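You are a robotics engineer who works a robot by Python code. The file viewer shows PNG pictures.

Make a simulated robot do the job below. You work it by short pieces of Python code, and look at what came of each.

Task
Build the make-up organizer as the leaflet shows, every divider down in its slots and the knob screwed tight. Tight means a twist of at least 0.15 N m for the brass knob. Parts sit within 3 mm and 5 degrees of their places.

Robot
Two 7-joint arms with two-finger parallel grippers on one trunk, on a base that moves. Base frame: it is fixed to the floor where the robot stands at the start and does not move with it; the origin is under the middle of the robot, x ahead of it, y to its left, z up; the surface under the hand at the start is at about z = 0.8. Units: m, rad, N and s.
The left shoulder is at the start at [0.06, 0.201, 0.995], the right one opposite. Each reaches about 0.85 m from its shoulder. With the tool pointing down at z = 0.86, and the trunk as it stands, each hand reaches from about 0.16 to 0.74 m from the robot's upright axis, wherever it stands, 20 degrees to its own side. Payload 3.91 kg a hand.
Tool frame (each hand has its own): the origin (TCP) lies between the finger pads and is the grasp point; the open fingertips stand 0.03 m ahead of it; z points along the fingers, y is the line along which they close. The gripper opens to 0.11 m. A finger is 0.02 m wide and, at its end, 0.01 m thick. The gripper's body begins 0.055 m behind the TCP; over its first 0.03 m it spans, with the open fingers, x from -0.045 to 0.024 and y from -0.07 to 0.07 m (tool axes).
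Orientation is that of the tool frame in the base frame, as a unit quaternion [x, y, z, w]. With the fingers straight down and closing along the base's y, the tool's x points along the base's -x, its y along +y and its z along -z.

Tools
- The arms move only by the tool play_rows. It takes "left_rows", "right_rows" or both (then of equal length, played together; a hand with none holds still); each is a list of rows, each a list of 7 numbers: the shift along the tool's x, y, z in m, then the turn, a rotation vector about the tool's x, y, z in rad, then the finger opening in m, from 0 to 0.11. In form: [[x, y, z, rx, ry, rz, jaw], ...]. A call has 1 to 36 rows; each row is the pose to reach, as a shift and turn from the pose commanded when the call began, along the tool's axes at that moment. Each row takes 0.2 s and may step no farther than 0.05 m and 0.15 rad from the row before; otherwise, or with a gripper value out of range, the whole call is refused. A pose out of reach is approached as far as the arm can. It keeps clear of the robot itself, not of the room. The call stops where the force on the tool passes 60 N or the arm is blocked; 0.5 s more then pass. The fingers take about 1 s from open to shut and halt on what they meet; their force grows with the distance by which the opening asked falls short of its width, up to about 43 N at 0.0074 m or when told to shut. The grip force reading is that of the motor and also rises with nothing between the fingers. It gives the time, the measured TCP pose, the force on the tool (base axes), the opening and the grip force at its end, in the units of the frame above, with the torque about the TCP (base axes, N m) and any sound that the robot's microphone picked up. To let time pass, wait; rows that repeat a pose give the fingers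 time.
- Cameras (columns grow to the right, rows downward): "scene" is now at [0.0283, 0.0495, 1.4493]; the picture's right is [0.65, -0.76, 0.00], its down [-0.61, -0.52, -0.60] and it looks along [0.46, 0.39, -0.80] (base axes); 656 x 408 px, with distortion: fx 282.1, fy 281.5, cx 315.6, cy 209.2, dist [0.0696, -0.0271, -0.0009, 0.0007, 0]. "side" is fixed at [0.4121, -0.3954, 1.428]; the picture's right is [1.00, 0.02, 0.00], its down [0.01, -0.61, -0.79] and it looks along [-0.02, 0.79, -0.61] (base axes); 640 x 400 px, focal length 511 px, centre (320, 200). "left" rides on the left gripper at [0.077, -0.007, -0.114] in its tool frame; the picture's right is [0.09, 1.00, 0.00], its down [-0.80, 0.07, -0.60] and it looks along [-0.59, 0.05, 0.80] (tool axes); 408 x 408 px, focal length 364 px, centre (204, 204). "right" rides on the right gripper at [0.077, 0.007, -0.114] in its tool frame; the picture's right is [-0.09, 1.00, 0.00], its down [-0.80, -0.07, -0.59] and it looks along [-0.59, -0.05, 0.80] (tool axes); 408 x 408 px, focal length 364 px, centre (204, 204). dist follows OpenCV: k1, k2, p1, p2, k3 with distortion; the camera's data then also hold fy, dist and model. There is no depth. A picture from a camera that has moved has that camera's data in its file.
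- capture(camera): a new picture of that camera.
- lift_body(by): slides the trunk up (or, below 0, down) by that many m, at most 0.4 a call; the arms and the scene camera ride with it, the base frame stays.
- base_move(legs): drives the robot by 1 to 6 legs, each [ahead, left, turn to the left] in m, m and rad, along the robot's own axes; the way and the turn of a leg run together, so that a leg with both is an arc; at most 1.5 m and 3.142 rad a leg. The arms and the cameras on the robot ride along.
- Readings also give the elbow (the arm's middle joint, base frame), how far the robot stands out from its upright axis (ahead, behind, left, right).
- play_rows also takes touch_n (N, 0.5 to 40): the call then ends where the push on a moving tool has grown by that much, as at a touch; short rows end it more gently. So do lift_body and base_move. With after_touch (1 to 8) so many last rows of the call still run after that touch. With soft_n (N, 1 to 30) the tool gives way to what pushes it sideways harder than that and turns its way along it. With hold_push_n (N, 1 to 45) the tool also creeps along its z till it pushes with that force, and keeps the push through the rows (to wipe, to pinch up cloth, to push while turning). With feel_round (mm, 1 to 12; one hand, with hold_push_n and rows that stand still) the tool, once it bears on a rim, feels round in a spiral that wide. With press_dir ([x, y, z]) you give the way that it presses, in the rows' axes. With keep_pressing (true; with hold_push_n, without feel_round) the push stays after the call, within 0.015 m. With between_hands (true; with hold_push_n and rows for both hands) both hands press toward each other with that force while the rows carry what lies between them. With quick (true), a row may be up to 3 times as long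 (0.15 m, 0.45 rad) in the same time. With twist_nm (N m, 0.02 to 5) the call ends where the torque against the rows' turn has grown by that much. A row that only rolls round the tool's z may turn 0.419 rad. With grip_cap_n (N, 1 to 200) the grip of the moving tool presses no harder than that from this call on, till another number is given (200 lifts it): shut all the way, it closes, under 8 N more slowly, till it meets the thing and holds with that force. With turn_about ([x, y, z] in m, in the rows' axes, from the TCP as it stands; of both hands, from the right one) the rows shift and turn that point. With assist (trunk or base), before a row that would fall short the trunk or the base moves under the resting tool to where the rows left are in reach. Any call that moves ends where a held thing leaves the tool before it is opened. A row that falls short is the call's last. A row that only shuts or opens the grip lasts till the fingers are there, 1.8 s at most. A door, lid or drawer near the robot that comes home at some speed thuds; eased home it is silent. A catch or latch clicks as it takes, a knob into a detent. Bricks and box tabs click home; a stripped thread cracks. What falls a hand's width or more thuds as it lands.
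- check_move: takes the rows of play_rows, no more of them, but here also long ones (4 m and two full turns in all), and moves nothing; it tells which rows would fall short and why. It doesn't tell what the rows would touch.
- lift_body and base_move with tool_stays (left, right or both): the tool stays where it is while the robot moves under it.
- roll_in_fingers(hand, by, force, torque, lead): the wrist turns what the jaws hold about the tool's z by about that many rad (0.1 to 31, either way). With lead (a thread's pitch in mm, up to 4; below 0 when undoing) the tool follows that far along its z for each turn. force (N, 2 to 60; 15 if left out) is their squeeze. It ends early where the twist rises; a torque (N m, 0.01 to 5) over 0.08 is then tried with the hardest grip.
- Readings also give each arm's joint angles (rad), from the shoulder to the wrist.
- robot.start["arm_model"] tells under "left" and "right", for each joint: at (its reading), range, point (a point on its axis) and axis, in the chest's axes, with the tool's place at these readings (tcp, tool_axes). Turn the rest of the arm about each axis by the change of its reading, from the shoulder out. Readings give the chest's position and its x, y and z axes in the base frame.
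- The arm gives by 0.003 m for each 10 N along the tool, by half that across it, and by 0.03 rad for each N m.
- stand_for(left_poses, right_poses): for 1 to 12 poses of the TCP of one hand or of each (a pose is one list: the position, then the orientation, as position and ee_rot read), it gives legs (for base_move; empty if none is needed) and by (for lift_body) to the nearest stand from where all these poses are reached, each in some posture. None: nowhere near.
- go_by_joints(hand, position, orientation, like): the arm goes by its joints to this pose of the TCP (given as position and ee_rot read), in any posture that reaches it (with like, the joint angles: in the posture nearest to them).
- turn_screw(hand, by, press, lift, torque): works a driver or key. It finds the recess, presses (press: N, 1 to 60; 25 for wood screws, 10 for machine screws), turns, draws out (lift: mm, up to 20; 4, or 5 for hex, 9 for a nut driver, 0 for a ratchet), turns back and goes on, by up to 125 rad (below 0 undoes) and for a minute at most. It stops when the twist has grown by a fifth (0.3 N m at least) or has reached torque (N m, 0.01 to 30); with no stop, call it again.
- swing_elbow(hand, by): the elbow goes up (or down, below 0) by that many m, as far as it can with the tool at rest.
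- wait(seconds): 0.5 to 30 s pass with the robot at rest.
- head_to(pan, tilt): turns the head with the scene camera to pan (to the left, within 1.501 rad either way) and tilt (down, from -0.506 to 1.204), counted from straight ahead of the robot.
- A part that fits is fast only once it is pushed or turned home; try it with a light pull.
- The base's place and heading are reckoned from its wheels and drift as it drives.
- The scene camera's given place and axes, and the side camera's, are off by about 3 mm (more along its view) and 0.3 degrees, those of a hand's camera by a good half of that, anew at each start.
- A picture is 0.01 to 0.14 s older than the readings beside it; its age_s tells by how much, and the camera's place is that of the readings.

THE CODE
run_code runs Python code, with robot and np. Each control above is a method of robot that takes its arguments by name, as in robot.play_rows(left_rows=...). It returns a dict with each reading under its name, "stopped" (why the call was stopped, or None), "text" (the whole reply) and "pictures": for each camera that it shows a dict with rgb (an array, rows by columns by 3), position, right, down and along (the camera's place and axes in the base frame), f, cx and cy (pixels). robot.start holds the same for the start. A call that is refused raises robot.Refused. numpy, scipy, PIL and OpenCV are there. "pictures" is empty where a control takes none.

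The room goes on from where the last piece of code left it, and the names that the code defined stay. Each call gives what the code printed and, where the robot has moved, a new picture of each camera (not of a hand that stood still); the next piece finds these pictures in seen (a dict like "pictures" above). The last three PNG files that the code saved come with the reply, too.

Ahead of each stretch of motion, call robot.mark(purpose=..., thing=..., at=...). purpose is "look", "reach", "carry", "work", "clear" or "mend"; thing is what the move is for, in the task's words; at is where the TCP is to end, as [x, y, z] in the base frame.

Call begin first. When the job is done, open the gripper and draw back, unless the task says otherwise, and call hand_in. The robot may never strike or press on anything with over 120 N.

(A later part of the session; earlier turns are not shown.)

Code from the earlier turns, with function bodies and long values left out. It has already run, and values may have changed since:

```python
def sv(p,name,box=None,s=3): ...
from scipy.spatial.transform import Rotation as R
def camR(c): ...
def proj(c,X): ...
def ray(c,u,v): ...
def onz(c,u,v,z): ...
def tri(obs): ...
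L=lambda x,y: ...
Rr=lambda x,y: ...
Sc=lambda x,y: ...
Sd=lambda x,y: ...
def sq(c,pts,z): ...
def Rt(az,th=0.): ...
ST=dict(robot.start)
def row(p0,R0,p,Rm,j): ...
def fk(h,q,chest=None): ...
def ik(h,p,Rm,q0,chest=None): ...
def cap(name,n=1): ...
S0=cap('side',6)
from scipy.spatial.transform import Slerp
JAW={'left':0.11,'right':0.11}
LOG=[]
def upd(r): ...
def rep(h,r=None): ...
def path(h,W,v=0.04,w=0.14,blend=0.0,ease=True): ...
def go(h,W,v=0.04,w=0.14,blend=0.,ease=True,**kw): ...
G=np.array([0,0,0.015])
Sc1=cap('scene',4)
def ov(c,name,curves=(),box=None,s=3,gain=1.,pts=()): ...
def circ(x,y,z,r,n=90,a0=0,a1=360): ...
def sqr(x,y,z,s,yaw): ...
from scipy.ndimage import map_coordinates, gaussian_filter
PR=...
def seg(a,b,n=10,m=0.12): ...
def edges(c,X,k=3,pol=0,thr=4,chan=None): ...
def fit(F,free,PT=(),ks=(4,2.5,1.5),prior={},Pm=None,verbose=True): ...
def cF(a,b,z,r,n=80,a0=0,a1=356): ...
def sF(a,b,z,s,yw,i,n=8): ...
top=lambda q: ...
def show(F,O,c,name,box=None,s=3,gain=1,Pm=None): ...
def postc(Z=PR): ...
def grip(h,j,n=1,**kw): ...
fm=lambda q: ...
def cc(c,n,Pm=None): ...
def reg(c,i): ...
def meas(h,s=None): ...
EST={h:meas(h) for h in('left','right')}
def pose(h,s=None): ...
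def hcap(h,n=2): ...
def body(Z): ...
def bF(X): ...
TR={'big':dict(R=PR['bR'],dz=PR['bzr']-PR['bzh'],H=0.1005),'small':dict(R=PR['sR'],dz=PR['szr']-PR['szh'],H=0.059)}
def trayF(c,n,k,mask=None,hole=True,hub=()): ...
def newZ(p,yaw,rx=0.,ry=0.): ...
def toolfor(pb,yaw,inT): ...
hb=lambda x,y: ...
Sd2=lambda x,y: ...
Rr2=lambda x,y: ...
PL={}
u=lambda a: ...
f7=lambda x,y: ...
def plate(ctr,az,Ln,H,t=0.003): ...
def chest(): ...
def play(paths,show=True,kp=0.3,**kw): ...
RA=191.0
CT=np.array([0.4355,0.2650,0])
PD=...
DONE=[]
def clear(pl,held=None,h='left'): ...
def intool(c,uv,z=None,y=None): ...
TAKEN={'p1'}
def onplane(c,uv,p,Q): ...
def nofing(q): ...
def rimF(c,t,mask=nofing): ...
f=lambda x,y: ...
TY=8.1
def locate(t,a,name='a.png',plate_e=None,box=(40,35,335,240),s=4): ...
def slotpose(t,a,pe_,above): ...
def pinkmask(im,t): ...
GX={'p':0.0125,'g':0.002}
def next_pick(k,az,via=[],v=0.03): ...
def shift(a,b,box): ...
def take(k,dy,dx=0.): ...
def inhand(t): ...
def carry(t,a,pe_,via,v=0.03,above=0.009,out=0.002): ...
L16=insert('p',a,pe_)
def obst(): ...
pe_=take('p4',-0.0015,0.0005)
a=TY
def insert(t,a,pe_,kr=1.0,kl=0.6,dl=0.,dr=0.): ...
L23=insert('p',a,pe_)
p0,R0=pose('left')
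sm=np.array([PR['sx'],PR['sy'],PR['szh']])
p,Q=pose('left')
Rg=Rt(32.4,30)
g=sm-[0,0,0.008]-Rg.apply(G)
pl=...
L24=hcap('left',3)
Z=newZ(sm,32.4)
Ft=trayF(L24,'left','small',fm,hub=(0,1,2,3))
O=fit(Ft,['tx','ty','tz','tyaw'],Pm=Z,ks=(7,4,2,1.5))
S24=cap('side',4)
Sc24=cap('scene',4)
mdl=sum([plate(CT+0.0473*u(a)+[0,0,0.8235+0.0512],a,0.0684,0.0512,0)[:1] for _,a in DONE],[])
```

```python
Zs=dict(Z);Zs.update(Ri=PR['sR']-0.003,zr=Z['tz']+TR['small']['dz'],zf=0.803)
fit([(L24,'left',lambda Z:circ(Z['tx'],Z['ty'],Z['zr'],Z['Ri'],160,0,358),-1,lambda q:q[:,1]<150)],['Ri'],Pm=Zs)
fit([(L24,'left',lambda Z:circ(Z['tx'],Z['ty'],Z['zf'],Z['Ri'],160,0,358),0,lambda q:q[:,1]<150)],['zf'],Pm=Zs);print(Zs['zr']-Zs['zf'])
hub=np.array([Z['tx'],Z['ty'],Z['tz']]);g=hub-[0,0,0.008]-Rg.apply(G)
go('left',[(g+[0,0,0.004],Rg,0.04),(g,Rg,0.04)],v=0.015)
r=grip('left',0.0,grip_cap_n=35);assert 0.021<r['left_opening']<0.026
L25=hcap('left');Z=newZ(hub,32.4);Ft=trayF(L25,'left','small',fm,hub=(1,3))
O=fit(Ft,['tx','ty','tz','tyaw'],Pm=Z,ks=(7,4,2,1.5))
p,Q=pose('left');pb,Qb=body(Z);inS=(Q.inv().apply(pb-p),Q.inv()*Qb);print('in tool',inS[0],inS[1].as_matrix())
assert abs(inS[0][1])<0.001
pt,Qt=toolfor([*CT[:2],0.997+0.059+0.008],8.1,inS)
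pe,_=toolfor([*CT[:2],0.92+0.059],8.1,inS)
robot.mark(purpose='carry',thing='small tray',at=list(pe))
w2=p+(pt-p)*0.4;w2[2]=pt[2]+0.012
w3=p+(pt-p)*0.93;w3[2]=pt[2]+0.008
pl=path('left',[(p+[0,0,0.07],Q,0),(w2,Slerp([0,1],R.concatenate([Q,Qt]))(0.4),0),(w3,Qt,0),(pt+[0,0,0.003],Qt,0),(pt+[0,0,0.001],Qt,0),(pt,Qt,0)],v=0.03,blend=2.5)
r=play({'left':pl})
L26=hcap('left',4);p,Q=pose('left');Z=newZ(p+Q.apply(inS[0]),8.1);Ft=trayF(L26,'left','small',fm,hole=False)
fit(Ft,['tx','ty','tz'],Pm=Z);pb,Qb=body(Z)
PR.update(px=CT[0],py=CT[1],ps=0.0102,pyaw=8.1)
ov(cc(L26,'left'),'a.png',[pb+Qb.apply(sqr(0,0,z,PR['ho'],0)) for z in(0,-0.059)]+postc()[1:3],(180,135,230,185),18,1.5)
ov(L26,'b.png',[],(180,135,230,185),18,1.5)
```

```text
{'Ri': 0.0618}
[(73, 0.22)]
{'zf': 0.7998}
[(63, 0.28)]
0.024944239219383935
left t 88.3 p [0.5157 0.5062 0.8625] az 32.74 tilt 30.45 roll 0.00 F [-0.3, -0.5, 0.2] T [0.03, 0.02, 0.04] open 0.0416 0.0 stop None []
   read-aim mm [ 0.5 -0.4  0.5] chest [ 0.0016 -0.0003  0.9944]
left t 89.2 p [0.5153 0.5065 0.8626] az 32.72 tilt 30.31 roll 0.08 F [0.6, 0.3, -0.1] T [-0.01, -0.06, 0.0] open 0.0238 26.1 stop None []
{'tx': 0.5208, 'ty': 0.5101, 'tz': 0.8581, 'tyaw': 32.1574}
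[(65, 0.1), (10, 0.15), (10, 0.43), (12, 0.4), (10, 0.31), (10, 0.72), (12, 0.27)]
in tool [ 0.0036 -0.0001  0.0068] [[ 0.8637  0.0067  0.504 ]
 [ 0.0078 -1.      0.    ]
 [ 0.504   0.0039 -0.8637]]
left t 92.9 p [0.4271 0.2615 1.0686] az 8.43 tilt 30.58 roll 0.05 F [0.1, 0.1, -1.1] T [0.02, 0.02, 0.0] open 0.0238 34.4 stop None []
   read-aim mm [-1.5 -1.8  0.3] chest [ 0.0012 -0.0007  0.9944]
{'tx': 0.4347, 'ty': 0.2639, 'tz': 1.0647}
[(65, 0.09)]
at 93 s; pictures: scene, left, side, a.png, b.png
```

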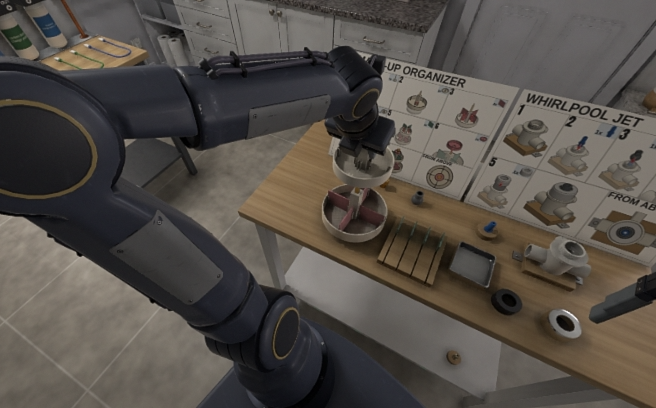

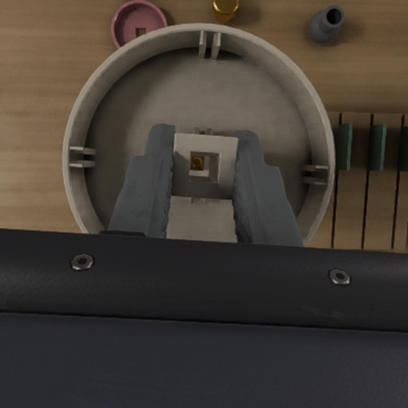

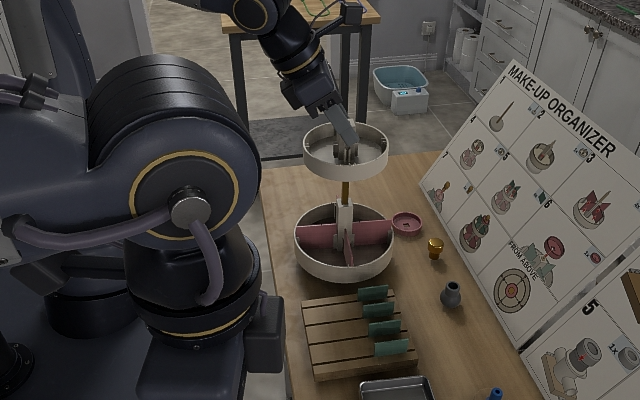

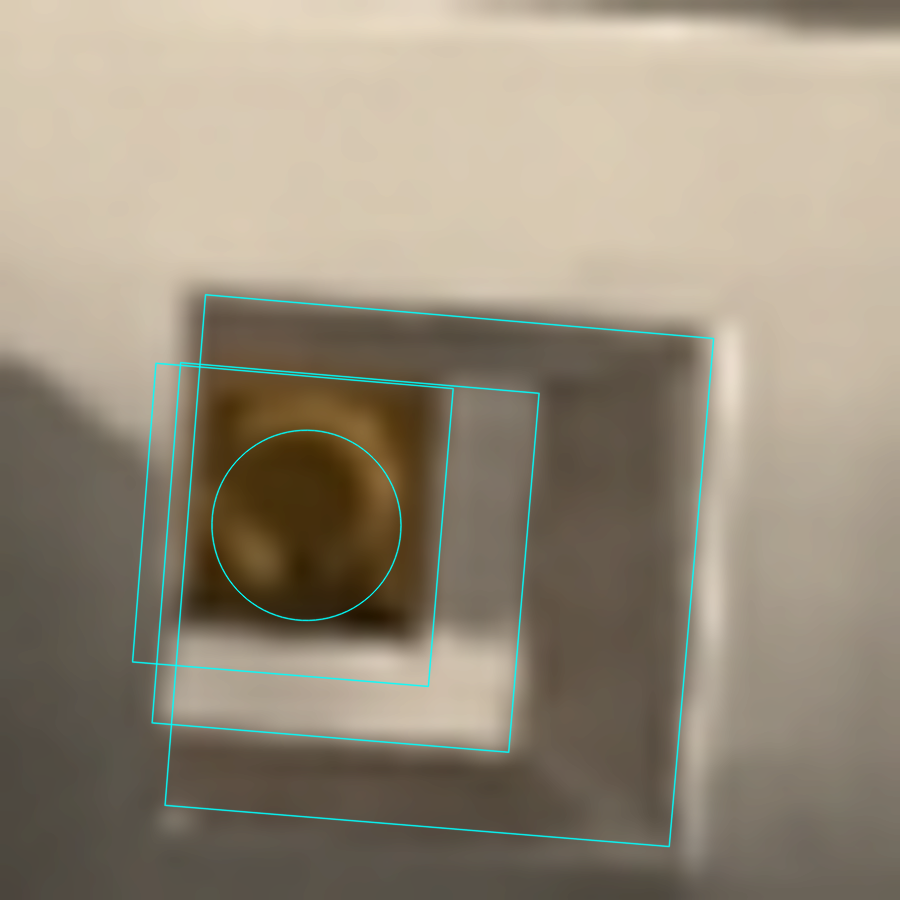

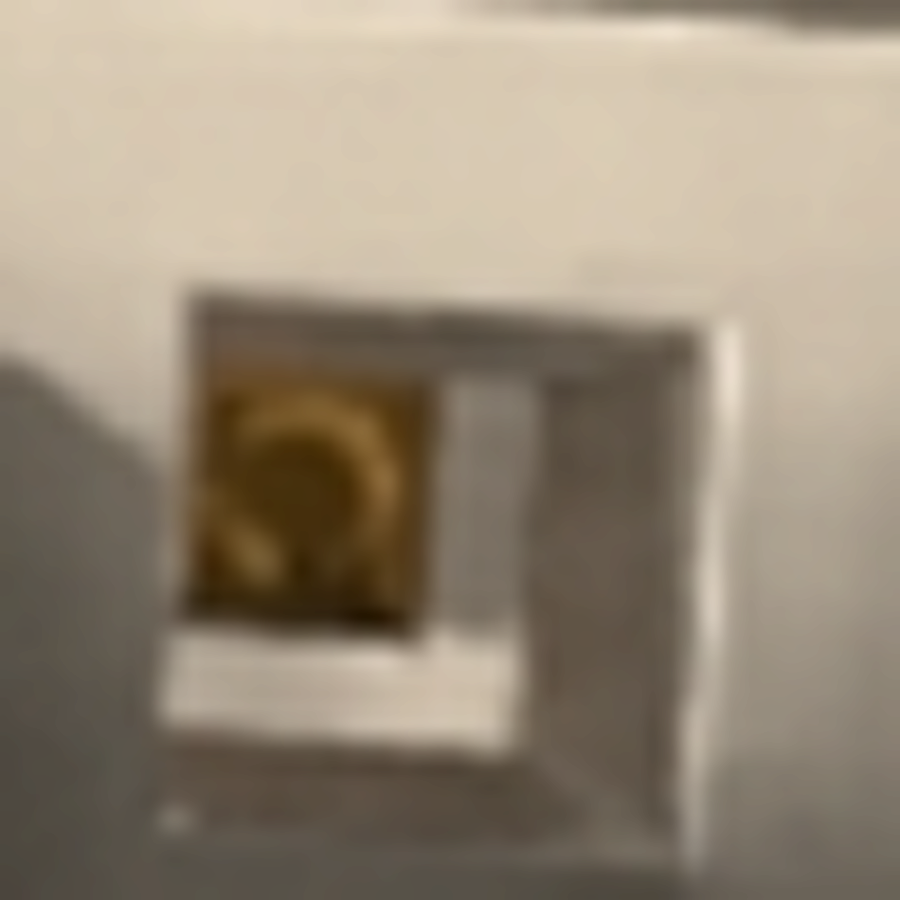

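```python
st=onz(cc(L26,'left'),180+304/18,135+486/18,0.997);d=(st-pb)*[1,1,0];print(st,pb,d)
d=d*0.8
p,Q=pose('left')
r=go('left',[(p+d+[0,0,-0.004],None,0),(p+d+[0,0,-0.090],None,0)],v=0.005,ease=False,touch_n=6)
L27=hcap('left',3);ov(L27,'a.png',[],(150,115,260,215),8,1.5);print(pe)
ov(cap('side',3),'b.png',[],(285,130,405,290),6,1.3)
```

```text
[0.4367 0.2654 0.997 ] [0.4347 0.2639 1.0647] [ 0.002   0.0015 -0.    ]
left t 97.4 p [0.4277 0.2656 0.9821] az 8.43 tilt 30.33 roll 0.03 F [0.0, -0.1, -0.1] T [-0.02, -0.05, -0.01] open 0.0238 34.3 stop stopped in row 19 (left hand): the force on the tool changed by as much as was asked; the commanded pose now lies on the row's line, as far along as the tool got []
   read-aim mm [-2.   1.7  3.8] chest [ 0.0012 -0.0008  0.9943]
[0.429  0.2639 0.983 ]
at 97 s; pictures: scene, left, side, a.png, b.png
```

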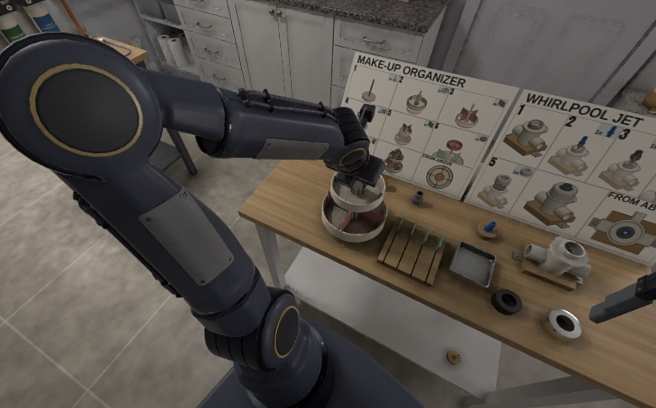

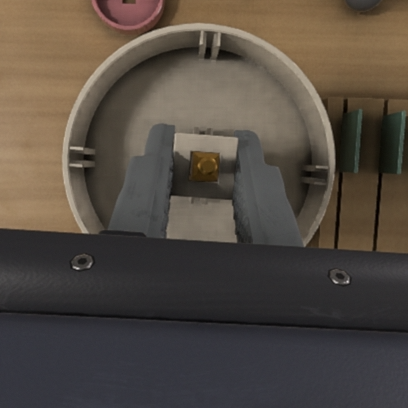

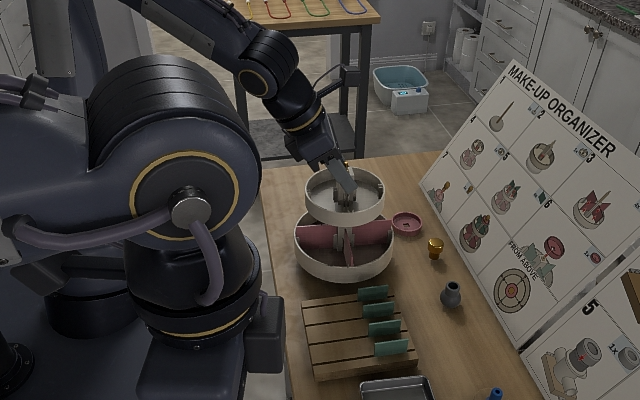

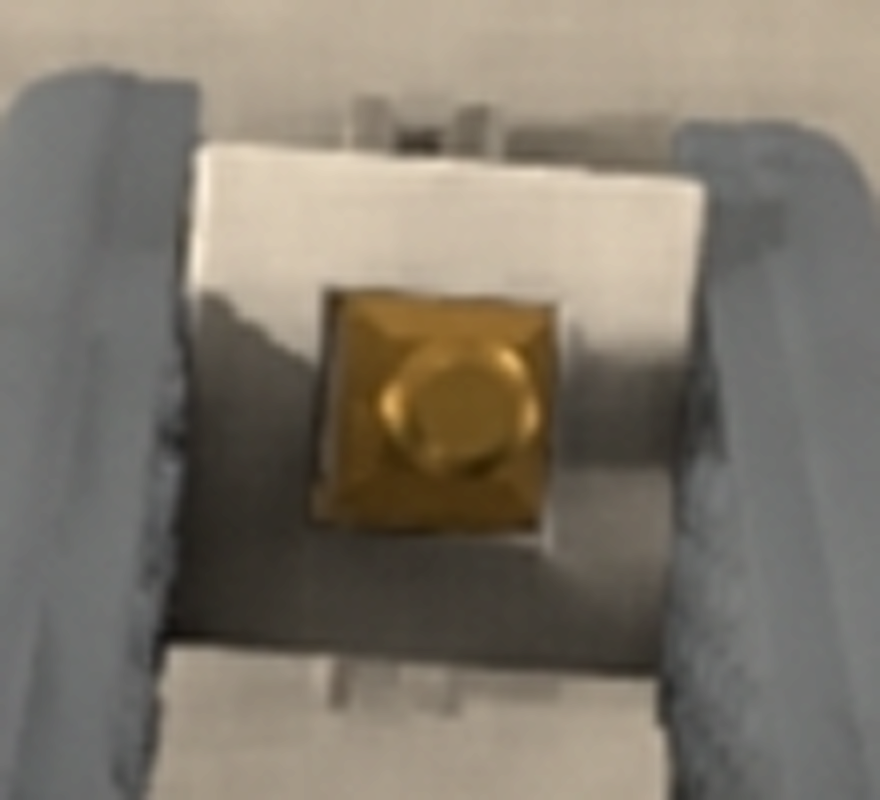

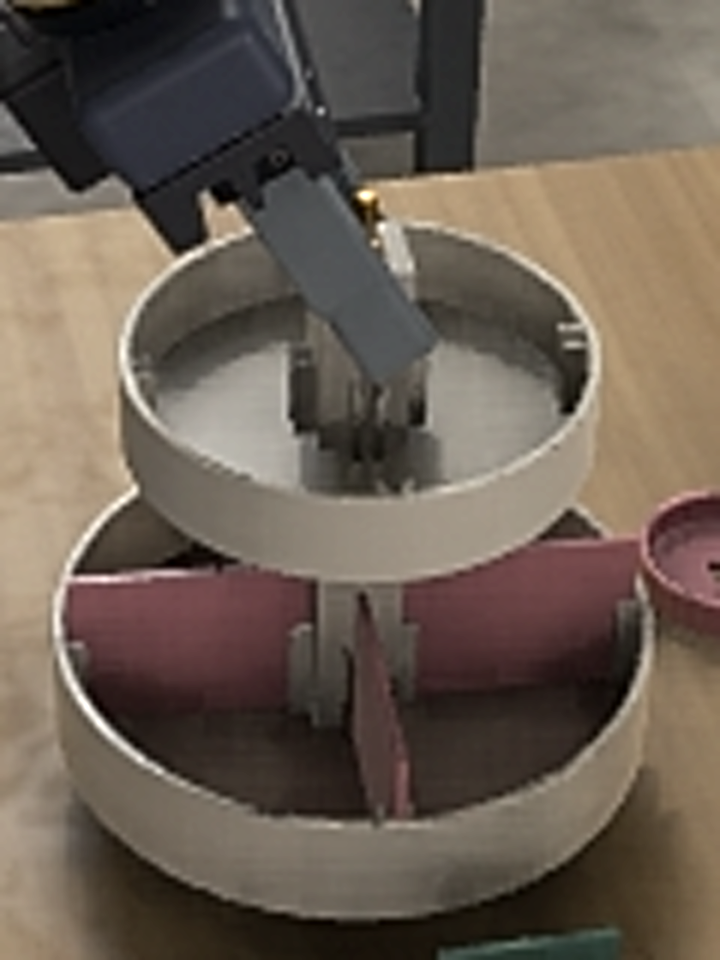

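```python
Z=dict(PR);Z.update(tx=CT[0]-0.001,ty=CT[1]+0.001,tz=0.946,Ro=PR['sR'],Ri=0.0618,zf=0.922);F6=rimF(L27,'g',fm);O6=fit(F6,['tx','ty','tz','Ri'],Pm=Z,ks=(4,2,1.5))
fit([(L27,'left',lambda Z:circ(Z['tx'],Z['ty'],Z['zf'],Z['Ri'],160,0,358),0,fm)],['zf'],Pm=Z)
p,Q=pose('left');EST['left']=(p-[Z['tx']-CT[0],Z['ty']-CT[1],0],Q);p,Q=pose('left')
SMALL=True;PD['g'].update(L=0.048,H=0.0387,zr=0.9465,zf=0.9465-(Z['tz']-Z['zf']),Ro=0.0606,R1=PR['sR'],R2=0.0618)
print('rack shift px',shift(S0,seen['side'],(375,340,425,380)))
for k in('g1','g2','g3','g4'):PL[k]=PL[k]*[1,1,0]+[0,0.0012,0.8445]
robot.mark(purpose='clear',thing='small tray',at=list(p+[0,0,0.07]))
grip('left',0.04)
az=RA-180;g=PL['g1']+GX['g']*u(az)+[0,0,0.012]
pl=path('left',[(p+[0,0,0.085],None,0.04),((0.475,0.16,1.045),Rt(az,3),0.026),(g+[0,0,0.09],Rt(az),0.022),(g+[0,0,0.015],Rt(az),0.022),(g+[0,0,0.004],Rt(az),0.022),(g+[0,0,0.001],Rt(az),0.022),(g,Rt(az),0.022)],v=0.03,blend=2)
print(clear(pl))
```

```text
{'tx': 0.4341, 'ty': 0.2667, 'tz': 0.946, 'Ri': 0.0617}
[(104, 0.14), (106, 0.34)]
{'zf': 0.922}
[(93, 0.2)]
rack shift px [-0.2893 -0.2027]
left t 98.2 p [0.4285 0.2645 0.983 ] az 8.43 tilt 30.22 roll 0.02 F [0.1, 0.1, -0.3] T [-0.04, -0.01, 0.0] open 0.0397 0.1 stop None []
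16 rows [(0.0, ('body', 'rim2')), (5.5, ('wrist', 'rim2')), (7.8, ('f2', 'hub')), (8.1, ('f1', 'hub')), (9.0, ('f1', 'g2')), (11.0, ('f1', 'g1')), (11.0, ('f2', 'g1'))]
0.0
at 98 s; pictures: scene, left, side
```

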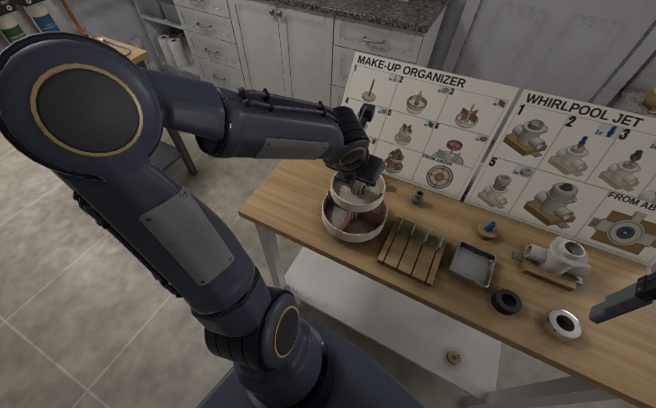

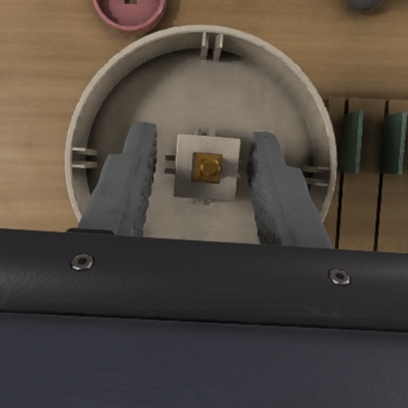

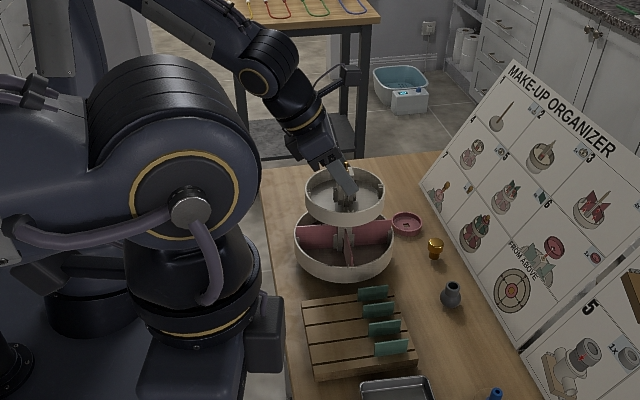

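```python
def boxc(p,Q,lo,hi):
    V=np.array([[x,y,z] for x in(lo[0],hi[0]) for y in(lo[1],hi[1]) for z in(lo[2],hi[2])]);E=[(0,1),(2,3),(4,5),(6,7),(0,2),(1,3),(4,6),(5,7),(0,4),(1,5),(2,6),(3,7)]
    return [p+Q.apply(V[list(e)]) for e in E]
BODY={'body':([-0.027,-0.058,-0.125],[0.026,0.058,-0.055]),'box':([-0.048,-0.02,-0.135],[0,0.02,-0.07]),'wrist':([-0.042,-0.042,-0.25],[0.042,0.042,-0.115]),'cam':([0.06,-0.03,-0.16],[0.11,0.016,-0.098])}
for nm,tt,c,bx in(('a.png',50.4,L16,(295,140,410,260)),('b.png',82.7,L23,(340,110,460,245))):
    s=[s for s in LOG if abs(s['time']-tt)<0.01][0];p,Q=meas('left',s)
    ov(cc(s['pictures']['side'],'side'),nm,sum([boxc(p,Q,*BODY[k]) for k in('body','box','cam')],[]),bx,8,2)
def clear(pl,held=None,h='left',RV=None):
    O=obst();res={};pl=[(*pose(h),JAW[h])]+pl
    for a,b in zip(pl[:-1],pl[1:]):
      for s in(0.25,0.5,0.75,1):
        p=a[0]+(b[0]-a[0])*s;Q=a[1]*R.from_rotvec((a[1].inv()*b[1]).as_rotvec()*s);j=b[2]/2
        B={**BODY,'f1':([-0.01,j,-0.055],[0.01,j+0.014,0.03]),'f2':([-0.01,-j-0.014,-0.055],[0.01,-j,0.03])}
        if held is not None:B['held']=held
        for on,X in O.items():
            Y0=Q.inv().apply(X-p)
            for bn,(lo,hi) in B.items():
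                Y=RV.inv().apply(Y0) if bn=='held' and RV is not None else Y0
                d=np.linalg.norm(np.maximum(0,np.maximum(np.array(lo)-Y,Y-np.array(hi))),axis=1).min()
                res[bn,on]=min(res.get((bn,on),1),d)
    o=sorted((round(float(d*1000),1),k) for k,d in res.items())[:7];print(len(pl)-1,'rows',o);return o[0][0]
p,Q=pose('left');Rg=Rt(az,-20);g=PL['g1']+0.006*u(az)-[0,0,0.015]-Rg.apply([0,0,0.03]);print(g)
zz=-Rg.apply([0,0,1])
pl=path('left',[(p+[0,0,0.085],None,0.04),((0.50,0.18,1.045),Rt(az,3),0.026),(g+0.09*zz,Rg,0.022),(g+0.015*zz,Rg,0.022),(g+0.004*zz,Rg,0.022),(g+0.001*zz,Rg,0.022),(g,Rg,0.022)],v=0.03,blend=2)
clear(pl)
print(robot.check_move(left_rows=[row(p,Q,*x) for x in pl+[(g+[0.02,0,0.18],Rg,0),(CT+0.055*u(8)+[0,0,1.03],Rt(8,-20),0),(CT+0.055*u(8)+[0,0,0.97],Rt(8,-20),0)]])['text'])
```

```text
Traceback (most recent call last):
  File "code43", line 8, in <module>
    ov(cc(s['pictures']['side'],'side'),nm,sum([boxc(p,Q,*BODY[k]) for k in('body','box','cam')],[]),bx,8,2)
          ~~~~~~~~~~~~~^^^^^^^^
KeyError: 'side'
at 98 s; pictures: none, as the robot has not moved
```

```python
p,Q=pose('left');ov(cc(cap('side',2),'side'),'a.png',sum([boxc(p,Q,*BODY[k]) for k in('body','box','cam')],[]),(260,50,400,210),6,2)
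p,Q=meas('right',robot.start);ov(cc(Sc1,'scene'),'b.png',sum([boxc(p,Q,*BODY[k]) for k in('body','cam')],[]),(400,100,560,250),6,2)
def clear(pl,held=None,h='left',RV=None):
    O=obst();res={};pl=[(*pose(h),JAW[h])]+pl
    for a,b in zip(pl[:-1],pl[1:]):
      for s in(0.25,0.5,0.75,1):
        p=a[0]+(b[0]-a[0])*s;Q=a[1]*R.from_rotvec((a[1].inv()*b[1]).as_rotvec()*s);j=b[2]/2
        B={**BODY,'f1':([-0.01,j,-0.055],[0.01,j+0.014,0.03]),'f2':([-0.01,-j-0.014,-0.055],[0.01,-j,0.03])}
        if held is not None:B['held']=held
        for on,X in O.items():
            Y0=Q.inv().apply(X-p)
            for bn,(lo,hi) in B.items():
                Y=RV.inv().apply(Y0) if bn=='held' and RV is not None else Y0
                d=np.linalg.norm(np.maximum(0,np.maximum(np.array(lo)-Y,Y-np.array(hi))),axis=1).min()
                res[bn,on]=min(res.get((bn,on),1),d)
    o=sorted((round(float(d*1000),1),k) for k,d in res.items())[:7];print(len(pl)-1,'rows',o);return o[0][0]
p,Q=pose('left');Rg=Rt(az,-20);g=PL['g1']+0.006*u(az)-[0,0,0.015]-Rg.apply([0,0,0.03]);print(g)
zz=-Rg.apply([0,0,1])
pl=path('left',[(p+[0,0,0.085],None,0.04),((0.50,0.18,1.045),Rt(az,3),0.026),(g+0.09*zz,Rg,0.022),(g+0.015*zz,Rg,0.022),(g+0.004*zz,Rg,0.022),(g+0.001*zz,Rg,0.022),(g,Rg,0.022)],v=0.03,blend=2)
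clear(pl)
print(robot.check_move(left_rows=[row(p,Q,*x) for x in pl+[(g+[0.02,0,0.18],Rg,0),(CT+0.055*u(8)+[0,0,1.03],Rt(8,-20),0),(CT+0.055*u(8)+[0,0,0.97],Rt(8,-20),0)]])['text'])
```

```text
[0.4957 0.154  0.8577]
16 rows [(5.1, ('body', 'rim2')), (7.8, ('f2', 'hub')), (8.1, ('f1', 'hub')), (9.0, ('f1', 'g2')), (11.0, ('f1', 'g1')), (11.0, ('f2', 'g1')), (12.2, ('f2', 'rim'))]
every row is in reach
at 98 s; pictures: scene, side, a.png, b.png
```

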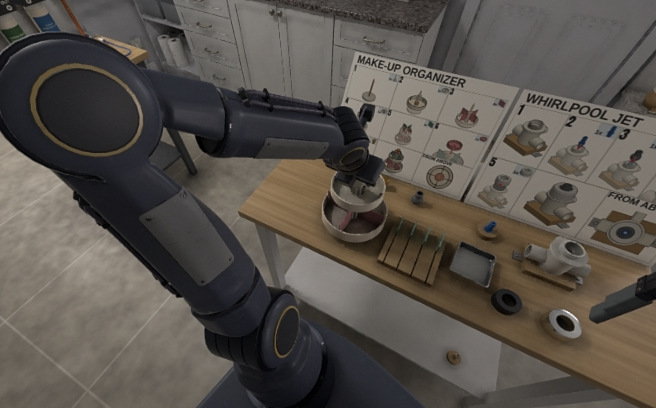

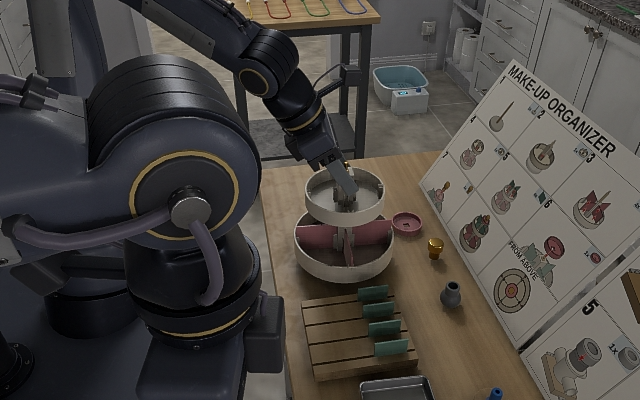

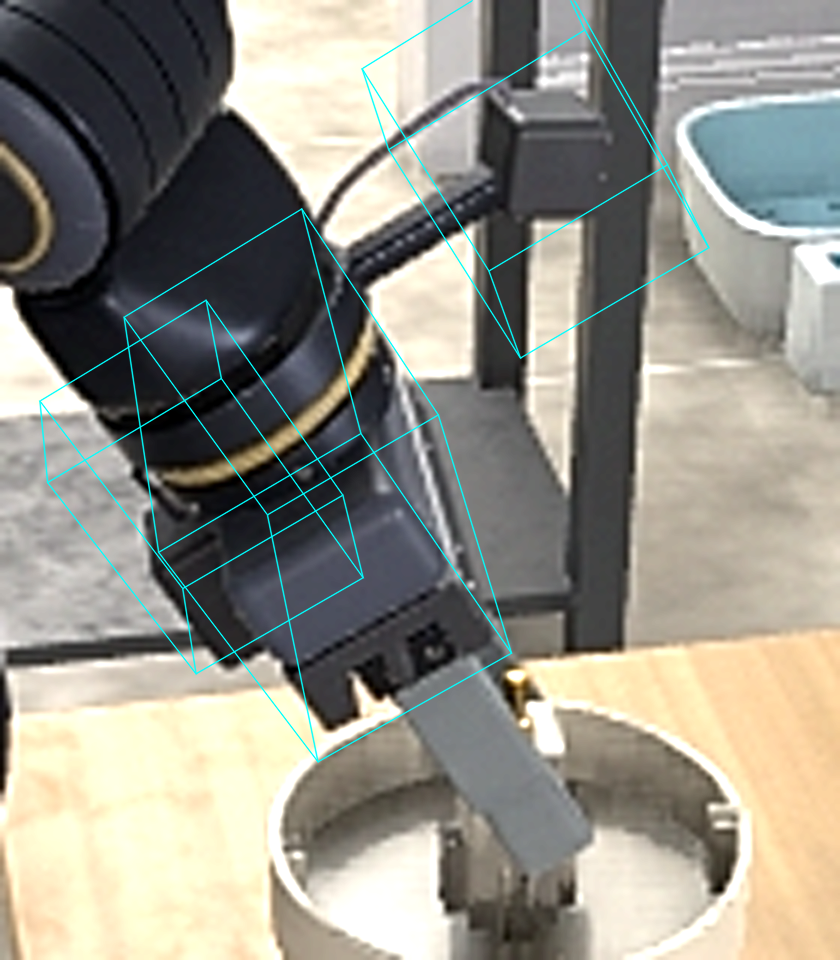

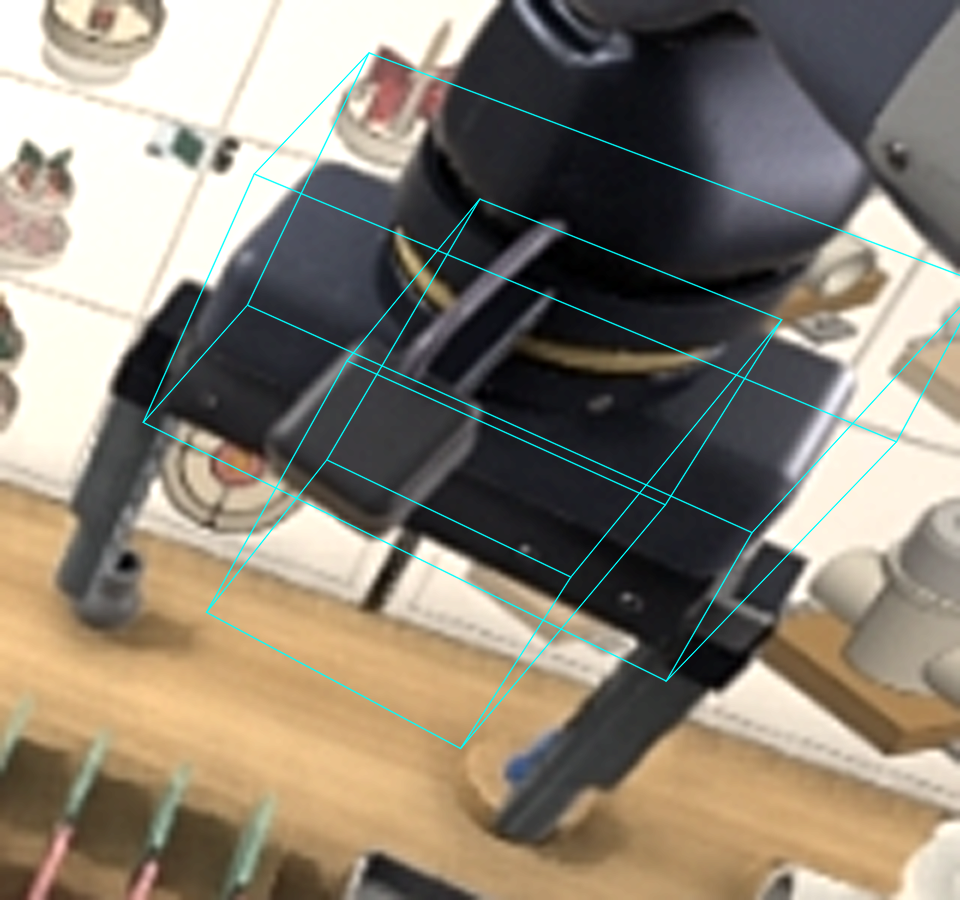

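```python
robot.mark(purpose='reach',thing='green divider',at=list(g))
r=play({'left':pl})
L28=hcap('left',3);S28=cap('side',3);p,Q=pose('left')
ov(cc(L28,'left'),'a.png',[np.array([PL['g1']+s*0.024*u(az)+y*u(az+90) for y in(-0.005,0.005)]) for s in(1,-1)]+[np.array([p*[1,1,0]+[0,0,0.8445]+s*u(az) for s in(0.012,-0.035)])],(160,80,260,245),6,1.8)
ov(S28,'b.png',[],(330,200,470,330),6,1.5)
```

```text
left t 101.7 p [0.4967 0.1539 0.858 ] az 10.87 tilt -20.04 roll 0.18 F [0.1, -0.5, -0.2] T [0.01, 0.02, 0.0] open 0.0228 0.1 stop None []
   read-aim mm [0.3 0.2 0.7] chest [ 0.002  -0.0009  0.9944]
at 102 s; pictures: scene, left, side, a.png, b.png
```

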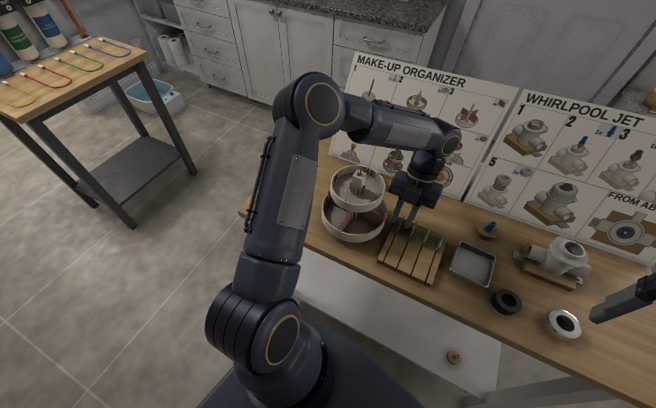

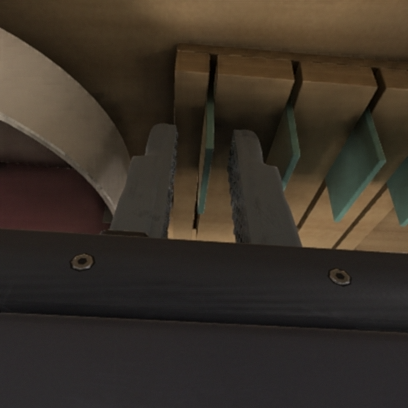

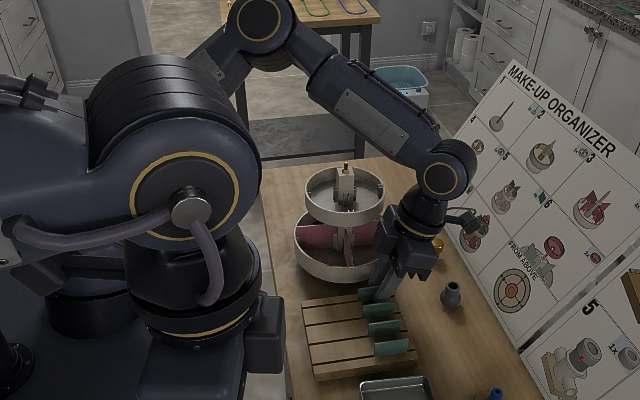

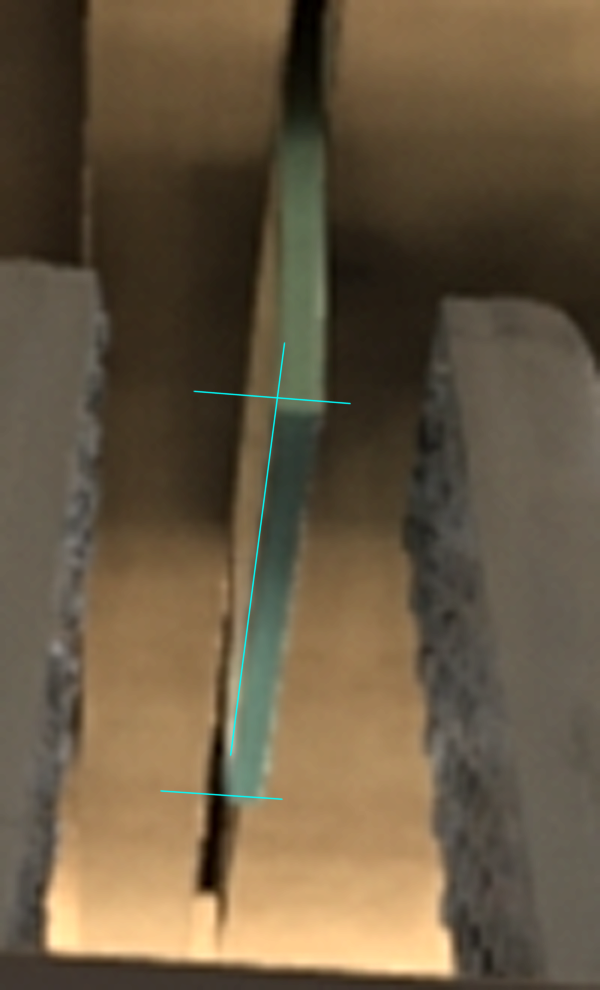

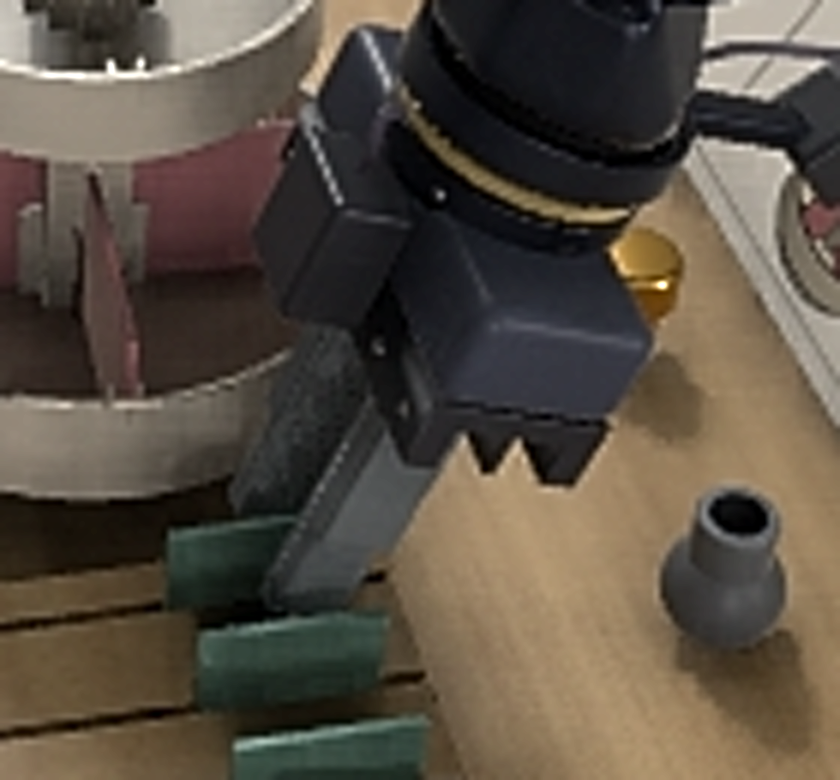

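```python
TH=-20.;RV=Rt(0,TH).inv()*Rt(0)
def vpose():
    p,Q=pose('left');return p,Q*RV
def invirt(c,uv,z):
    p,Q=c['tool'];Q=Q*RV;o,d=ray(cc(c,'left'),*uv);o=Q.inv().apply(o-p);d=Q.inv().apply(d);return o+d*(z-o[2])/d[2]
for z in(0.012,0.013,0.014):
    e1,e2=invirt(L28,(160+299/6,80+411/6),z),invirt(L28,(160+243/6,80+803/6),z);print(z,e1,e2,e1[0]-e2[0])
def inhand(t,x0=None,zt=0.012):
    c=hcap('left',3);p,Q=vpose();k=cc(c,'left');x0=x0 or PD[t]['L']/2-GX[t]
    xs=np.arange(x0+0.006,x0-0.005,-0.00005);q=proj(k,p+Q.apply(np.c_[xs,0*xs-0.0002,0*xs+zt]))
    im=c['rgb'].astype(float).mean(2);I=np.mean([map_coordinates(im,[q[:,1]-.5,q[:,0]-.5+d],order=3) for d in(-1,0,1)],0)
    g=np.abs(I[20:]-I[:-20]);xo=xs[10:-10][g.argmax()];print('plate outer edge x',round(xo,4),g.max().round(1));return (xo,-0.0004,zt)
def take(k,dy,dx=0.,**kw):
    p,Q=pose('left')
    if abs(dy)>0.0004 or dx: play({'left':[(p+Q.apply([dx*s,dy*s,0]),Q,0.022-0.008*s) for s in(0.5,1)]})
    r=grip('left',0.0,grip_cap_n=30);assert 0.001<r['left_opening']<0.005
    TAKEN.add(k);return inhand(k[0],**kw)
def slotpose(t,a,pe_,above):
    D=PD[t];Q=Rt(a);return CT+D['Ro']*u(a)+[0,0,D['zr']+above]-Q.apply([pe_[0],pe_[1],pe_[2]+D['H']]),Rt(a,TH)
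def locate(t,a,name='a.png',plate_e=None,box=(40,35,335,240),s=4):
    c=hcap('left',3);D=PD[t];Z=dict(PR);Z.update(tx=CT[0],ty=CT[1],tz=D['zr'],Ro=D['R1'],Ri=D['R2'])
    im=gaussian_filter(c['rgb'].astype(float)@[0.1,0.3,0.6],0.7);k=cc(c,'left');best=None
    for dx in np.arange(-6,6.1,1)*1e-3:
        for dy in np.arange(-6,6.1,1)*1e-3:
            I=[]
            for rr_ in(D['R1']+0.0012,(D['R1']+D['R2'])/2,D['R2']-0.0012):
                q=proj(k,circ(CT[0]+dx,CT[1]+dy,D['zr'],rr_,120));I.append(map_coordinates(im,[q[:,1]-.5,q[:,0]-.5],order=1))
            m=nofing(q);sc=np.clip(np.minimum(I[1]-I[0],I[1]-I[2]),-5,15)[m].mean()
            if best is None or sc>best[0]:best=(sc,dx,dy)
    Z['tx']+=best[1];Z['ty']+=best[2]
    Ft=rimF(c,t);O=fit(Ft,['tx','ty','tz'],Pm=Z,ks=(2.5,1.5))
    d=np.array([Z['tx']-CT[0],Z['ty']-CT[1],Z['tz']-D['zr']]);print('est. error mm',(d*1000).round(1))
    cur=[f[2](Z) for f in Ft];ctr=np.array([Z['tx'],Z['ty'],Z['tz']-0.001])
    for j in range(4):
        for sg in(1,-1): cur.append(np.array([ctr+u(a+90*j)*r_+sg*0.0039*u(a+90*j+90) for r_ in(D['R2']-0.0065,D['R2']-0.012)]))
    p,Q=vpose()
    if plate_e is not None:
        xo,yo,zt=plate_e
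        for nm,x in(('outer',xo),('inner',xo-D['L'])):
            b=p+Q.apply([x,yo,zt+D['H']])-d-CT;print(nm,'radial %.1f lateral %.1f above rim %.1f'%(b@u(a)*1000,b@u(a+90)*1000,(b[2]-D['zr'])*1000))
        cur.append(np.array([p+Q.apply([xo,yo,zt+D['H']])]));cur.append(np.array([p+Q.apply([xo,yo,zt])]))
    ov(k,name,cur,box,s,1.6)
    EST['left']=(p-d,EST['left'][1]);return c
def carry(t,a,pe_,via,v=0.03,above=0.009,out=0.002):
    D=PD[t];p,Q=pose('left');pt,Qt=slotpose(t,a,pe_,above);pt=pt+out*u(a)
    held=([pe_[0]-D['L'],-0.0015,pe_[2]],[pe_[0],0.0015,pe_[2]+D['H']])
    pl=path('left',via+[(pt+0.004*u(a)+[0,0,0.008],Qt,0),(pt+0.001*u(a)+[0,0,0.003],Qt,0),(pt+[0,0,0.001],Qt,0),(pt,Qt,0)],v=v,blend=2)
    assert clear(pl,held,RV=RV)>1.5
    robot.mark(purpose='carry',thing=('pink' if t=='p' else 'green')+' divider',at=list(slotpose(t,a,pe_,D['zf']-D['zr'])[0]))
    r=play({'left':pl});assert not r['stopped']
    return locate(t,a,plate_e=pe_)
pe_=take('g1',0.0013,x0=0.007,zt=0.013)
a=TY;p,Q=pose('left')
L29=carry('g',a,pe_,[(p+[0,0,0.035],None,0),(p+[0.012,0,0.16],None,0),(CT+0.072*u(a)-0.01*u(a+90)+[0,0,1.025],Rt(a,TH),0)])
S29=cap('side',4);p,Q=vpose()
pm=[p+Q.apply([[pe_[0]-0.048*i,pe_[1]+0.0015,pe_[2]+0.0387*j] for i,j in((0,0),(1,0),(1,1),(0,1),(0,0))])]
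hubm=[sqr(*CT[:2],z,0.0242,TY) for z in(0.9785,)]+[circ(*CT[:2],0.9465,PR['sR'])]
ov(cc(S29,'side'),'b.png',pm+hubm,(325,145,400,220),12,1.5)
```

```text
0.012 [0.0071 0.0014 0.012 ] [-0.0403  0.0015  0.012 ] 0.047356700452981196
0.013 [0.006  0.0015 0.013 ] [-0.0419  0.0016  0.013 ] 0.047860725855715214
0.014 [0.0049 0.0015 0.014 ] [-0.0435  0.0016  0.014 ] 0.04836475125844926
left t 102.8 p [0.4961 0.1525 0.8591] az 10.87 tilt -20.04 roll 0.18 F [0.8, 0.7, 0.9] T [0.02, 0.0, 0.01] open 0.0137 0.1 stop None []
   read-aim mm [-0.6 -0.   1.6] chest [ 0.002  -0.0009  0.9944]
left t 104.4 p [0.4957 0.153  0.8591] az 10.97 tilt -20.03 roll 0.05 F [-0.7, -1.0, 2.0] T [-0.04, 0.06, 0.03] open 0.0017 26.6 stop None []
plate outer edge x 0.0064 29.9
13 rows [(2.6, ('held', 'hub')), (6.6, ('body', 'rim2')), (9.3, ('held', 'rim2')), (10.0, ('held', 'post')), (18.3, ('f1', 'g2')), (24.3, ('f2', 'rim')), (24.7, ('f1', 'hub'))]
left t 107.3 p [0.4904 0.2731 1.0081] az 8.26 tilt -20.32 roll -0.08 F [0.2, -0.2, -0.7] T [-0.04, 0.0, 0.0] open 0.0017 26.9 stop None []
   read-aim mm [-0.8  0.2  1. ] chest [ 0.0019 -0.0006  0.9944]
{'tx': 0.4343, 'ty': 0.265, 'tz': 0.9467}
[(112, 0.11), (114, 0.35)]
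est. error mm [-1.2  0.   0.2]
outer radial 63.4 lateral 0.4 above rim 8.9
inner radial 15.4 lateral 0.3 above rim 9.1
at 107 s; pictures: scene, left, side, a.png, b.png
```

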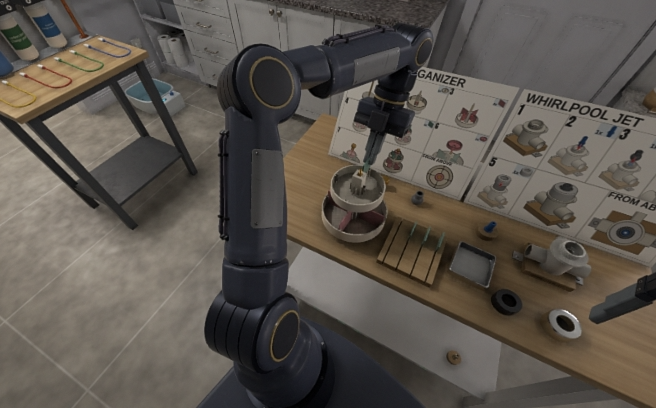

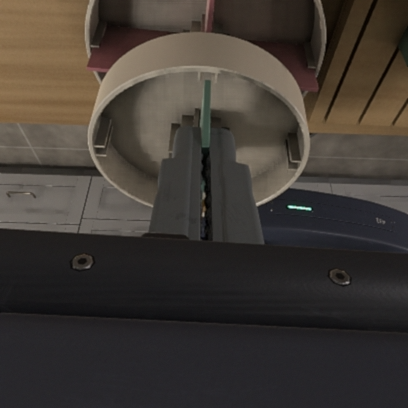

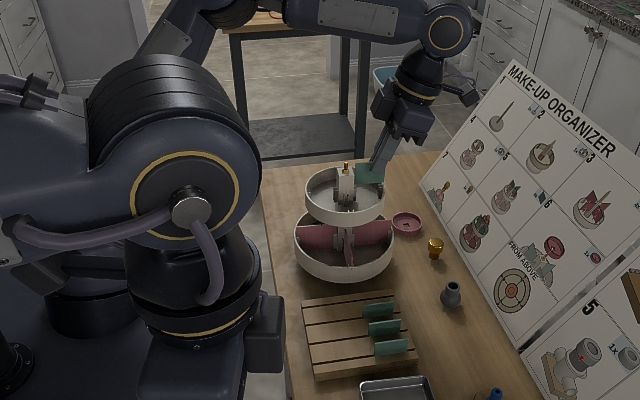

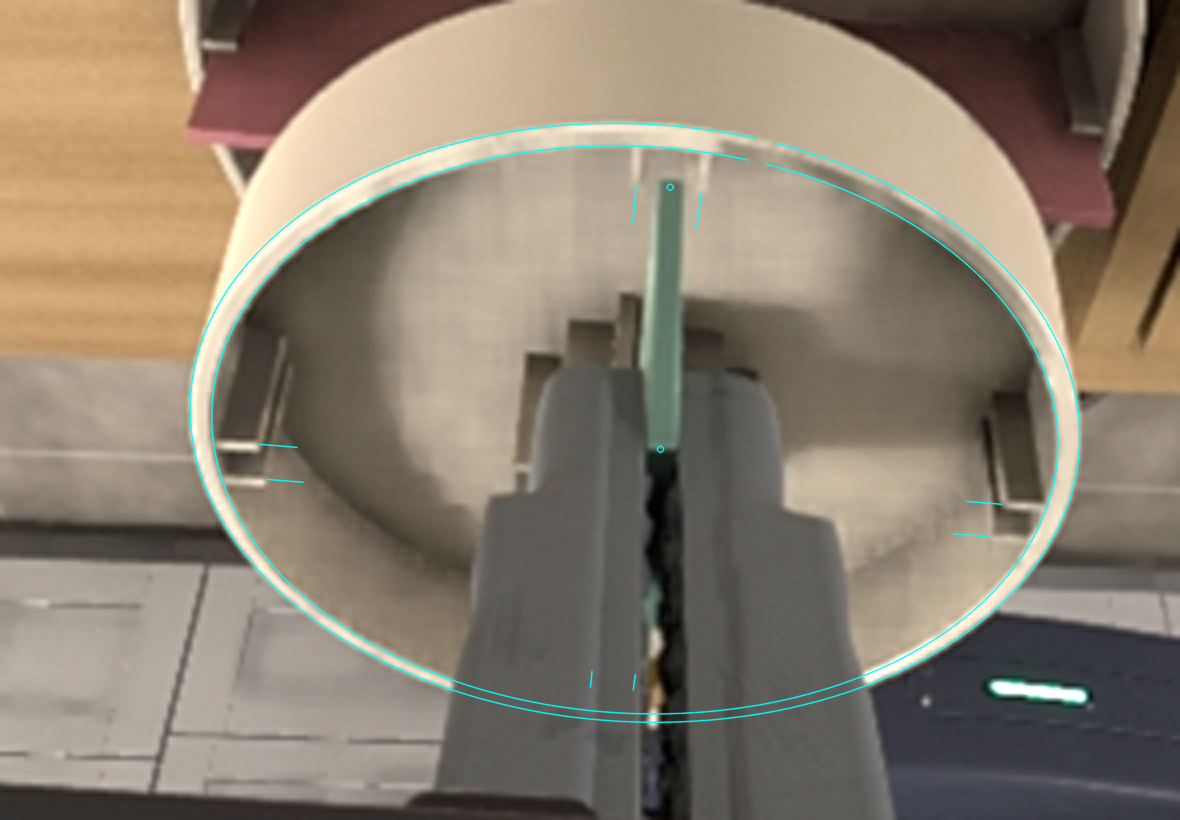

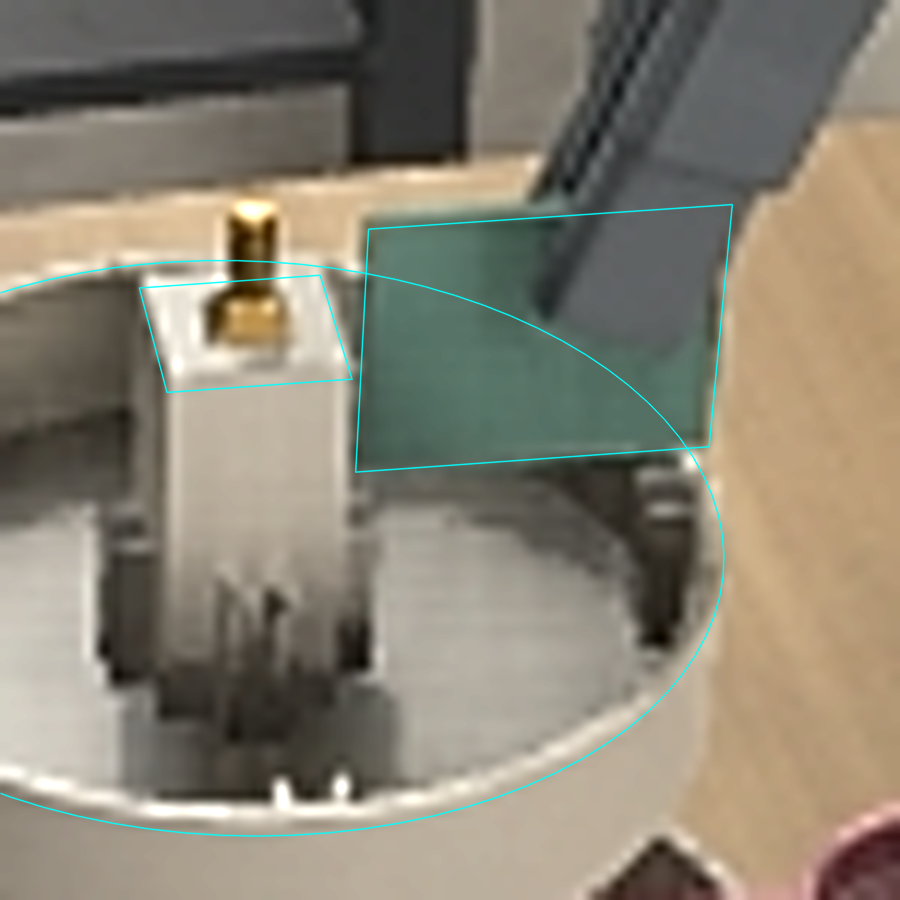

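```python
PD['g']['H']=0.04
L30=insert('g',a,pe_,kr=0.9,kl=0.5)
```

```text
left t 110.2 p [0.4871 0.2726 0.9769] az 8.28 tilt -19.63 roll 0.08 F [0.8, 0.1, 0.8] T [0.01, 0.0, -0.03] open 0.0017 26.7 stop stopped in row 11 (left hand): the force on the tool changed by as much as was asked; the commanded pose now lies on the row's line, as far along as the tool got []
   read-aim mm [-2.3  0.2  5.5] chest [ 0.0018 -0.0006  0.9943]
{'tx': 0.433, 'ty': 0.2648, 'tz': 0.9468}
[(89, 0.15), (95, 0.35)]
est. error mm [-2.5 -0.2  0.3]
outer radial 61.4 lateral 0.5 above rim -22.9
inner radial 13.4 lateral 0.3 above rim -23.2
at 110 s; pictures: scene, left, side, a.png, b.png
```

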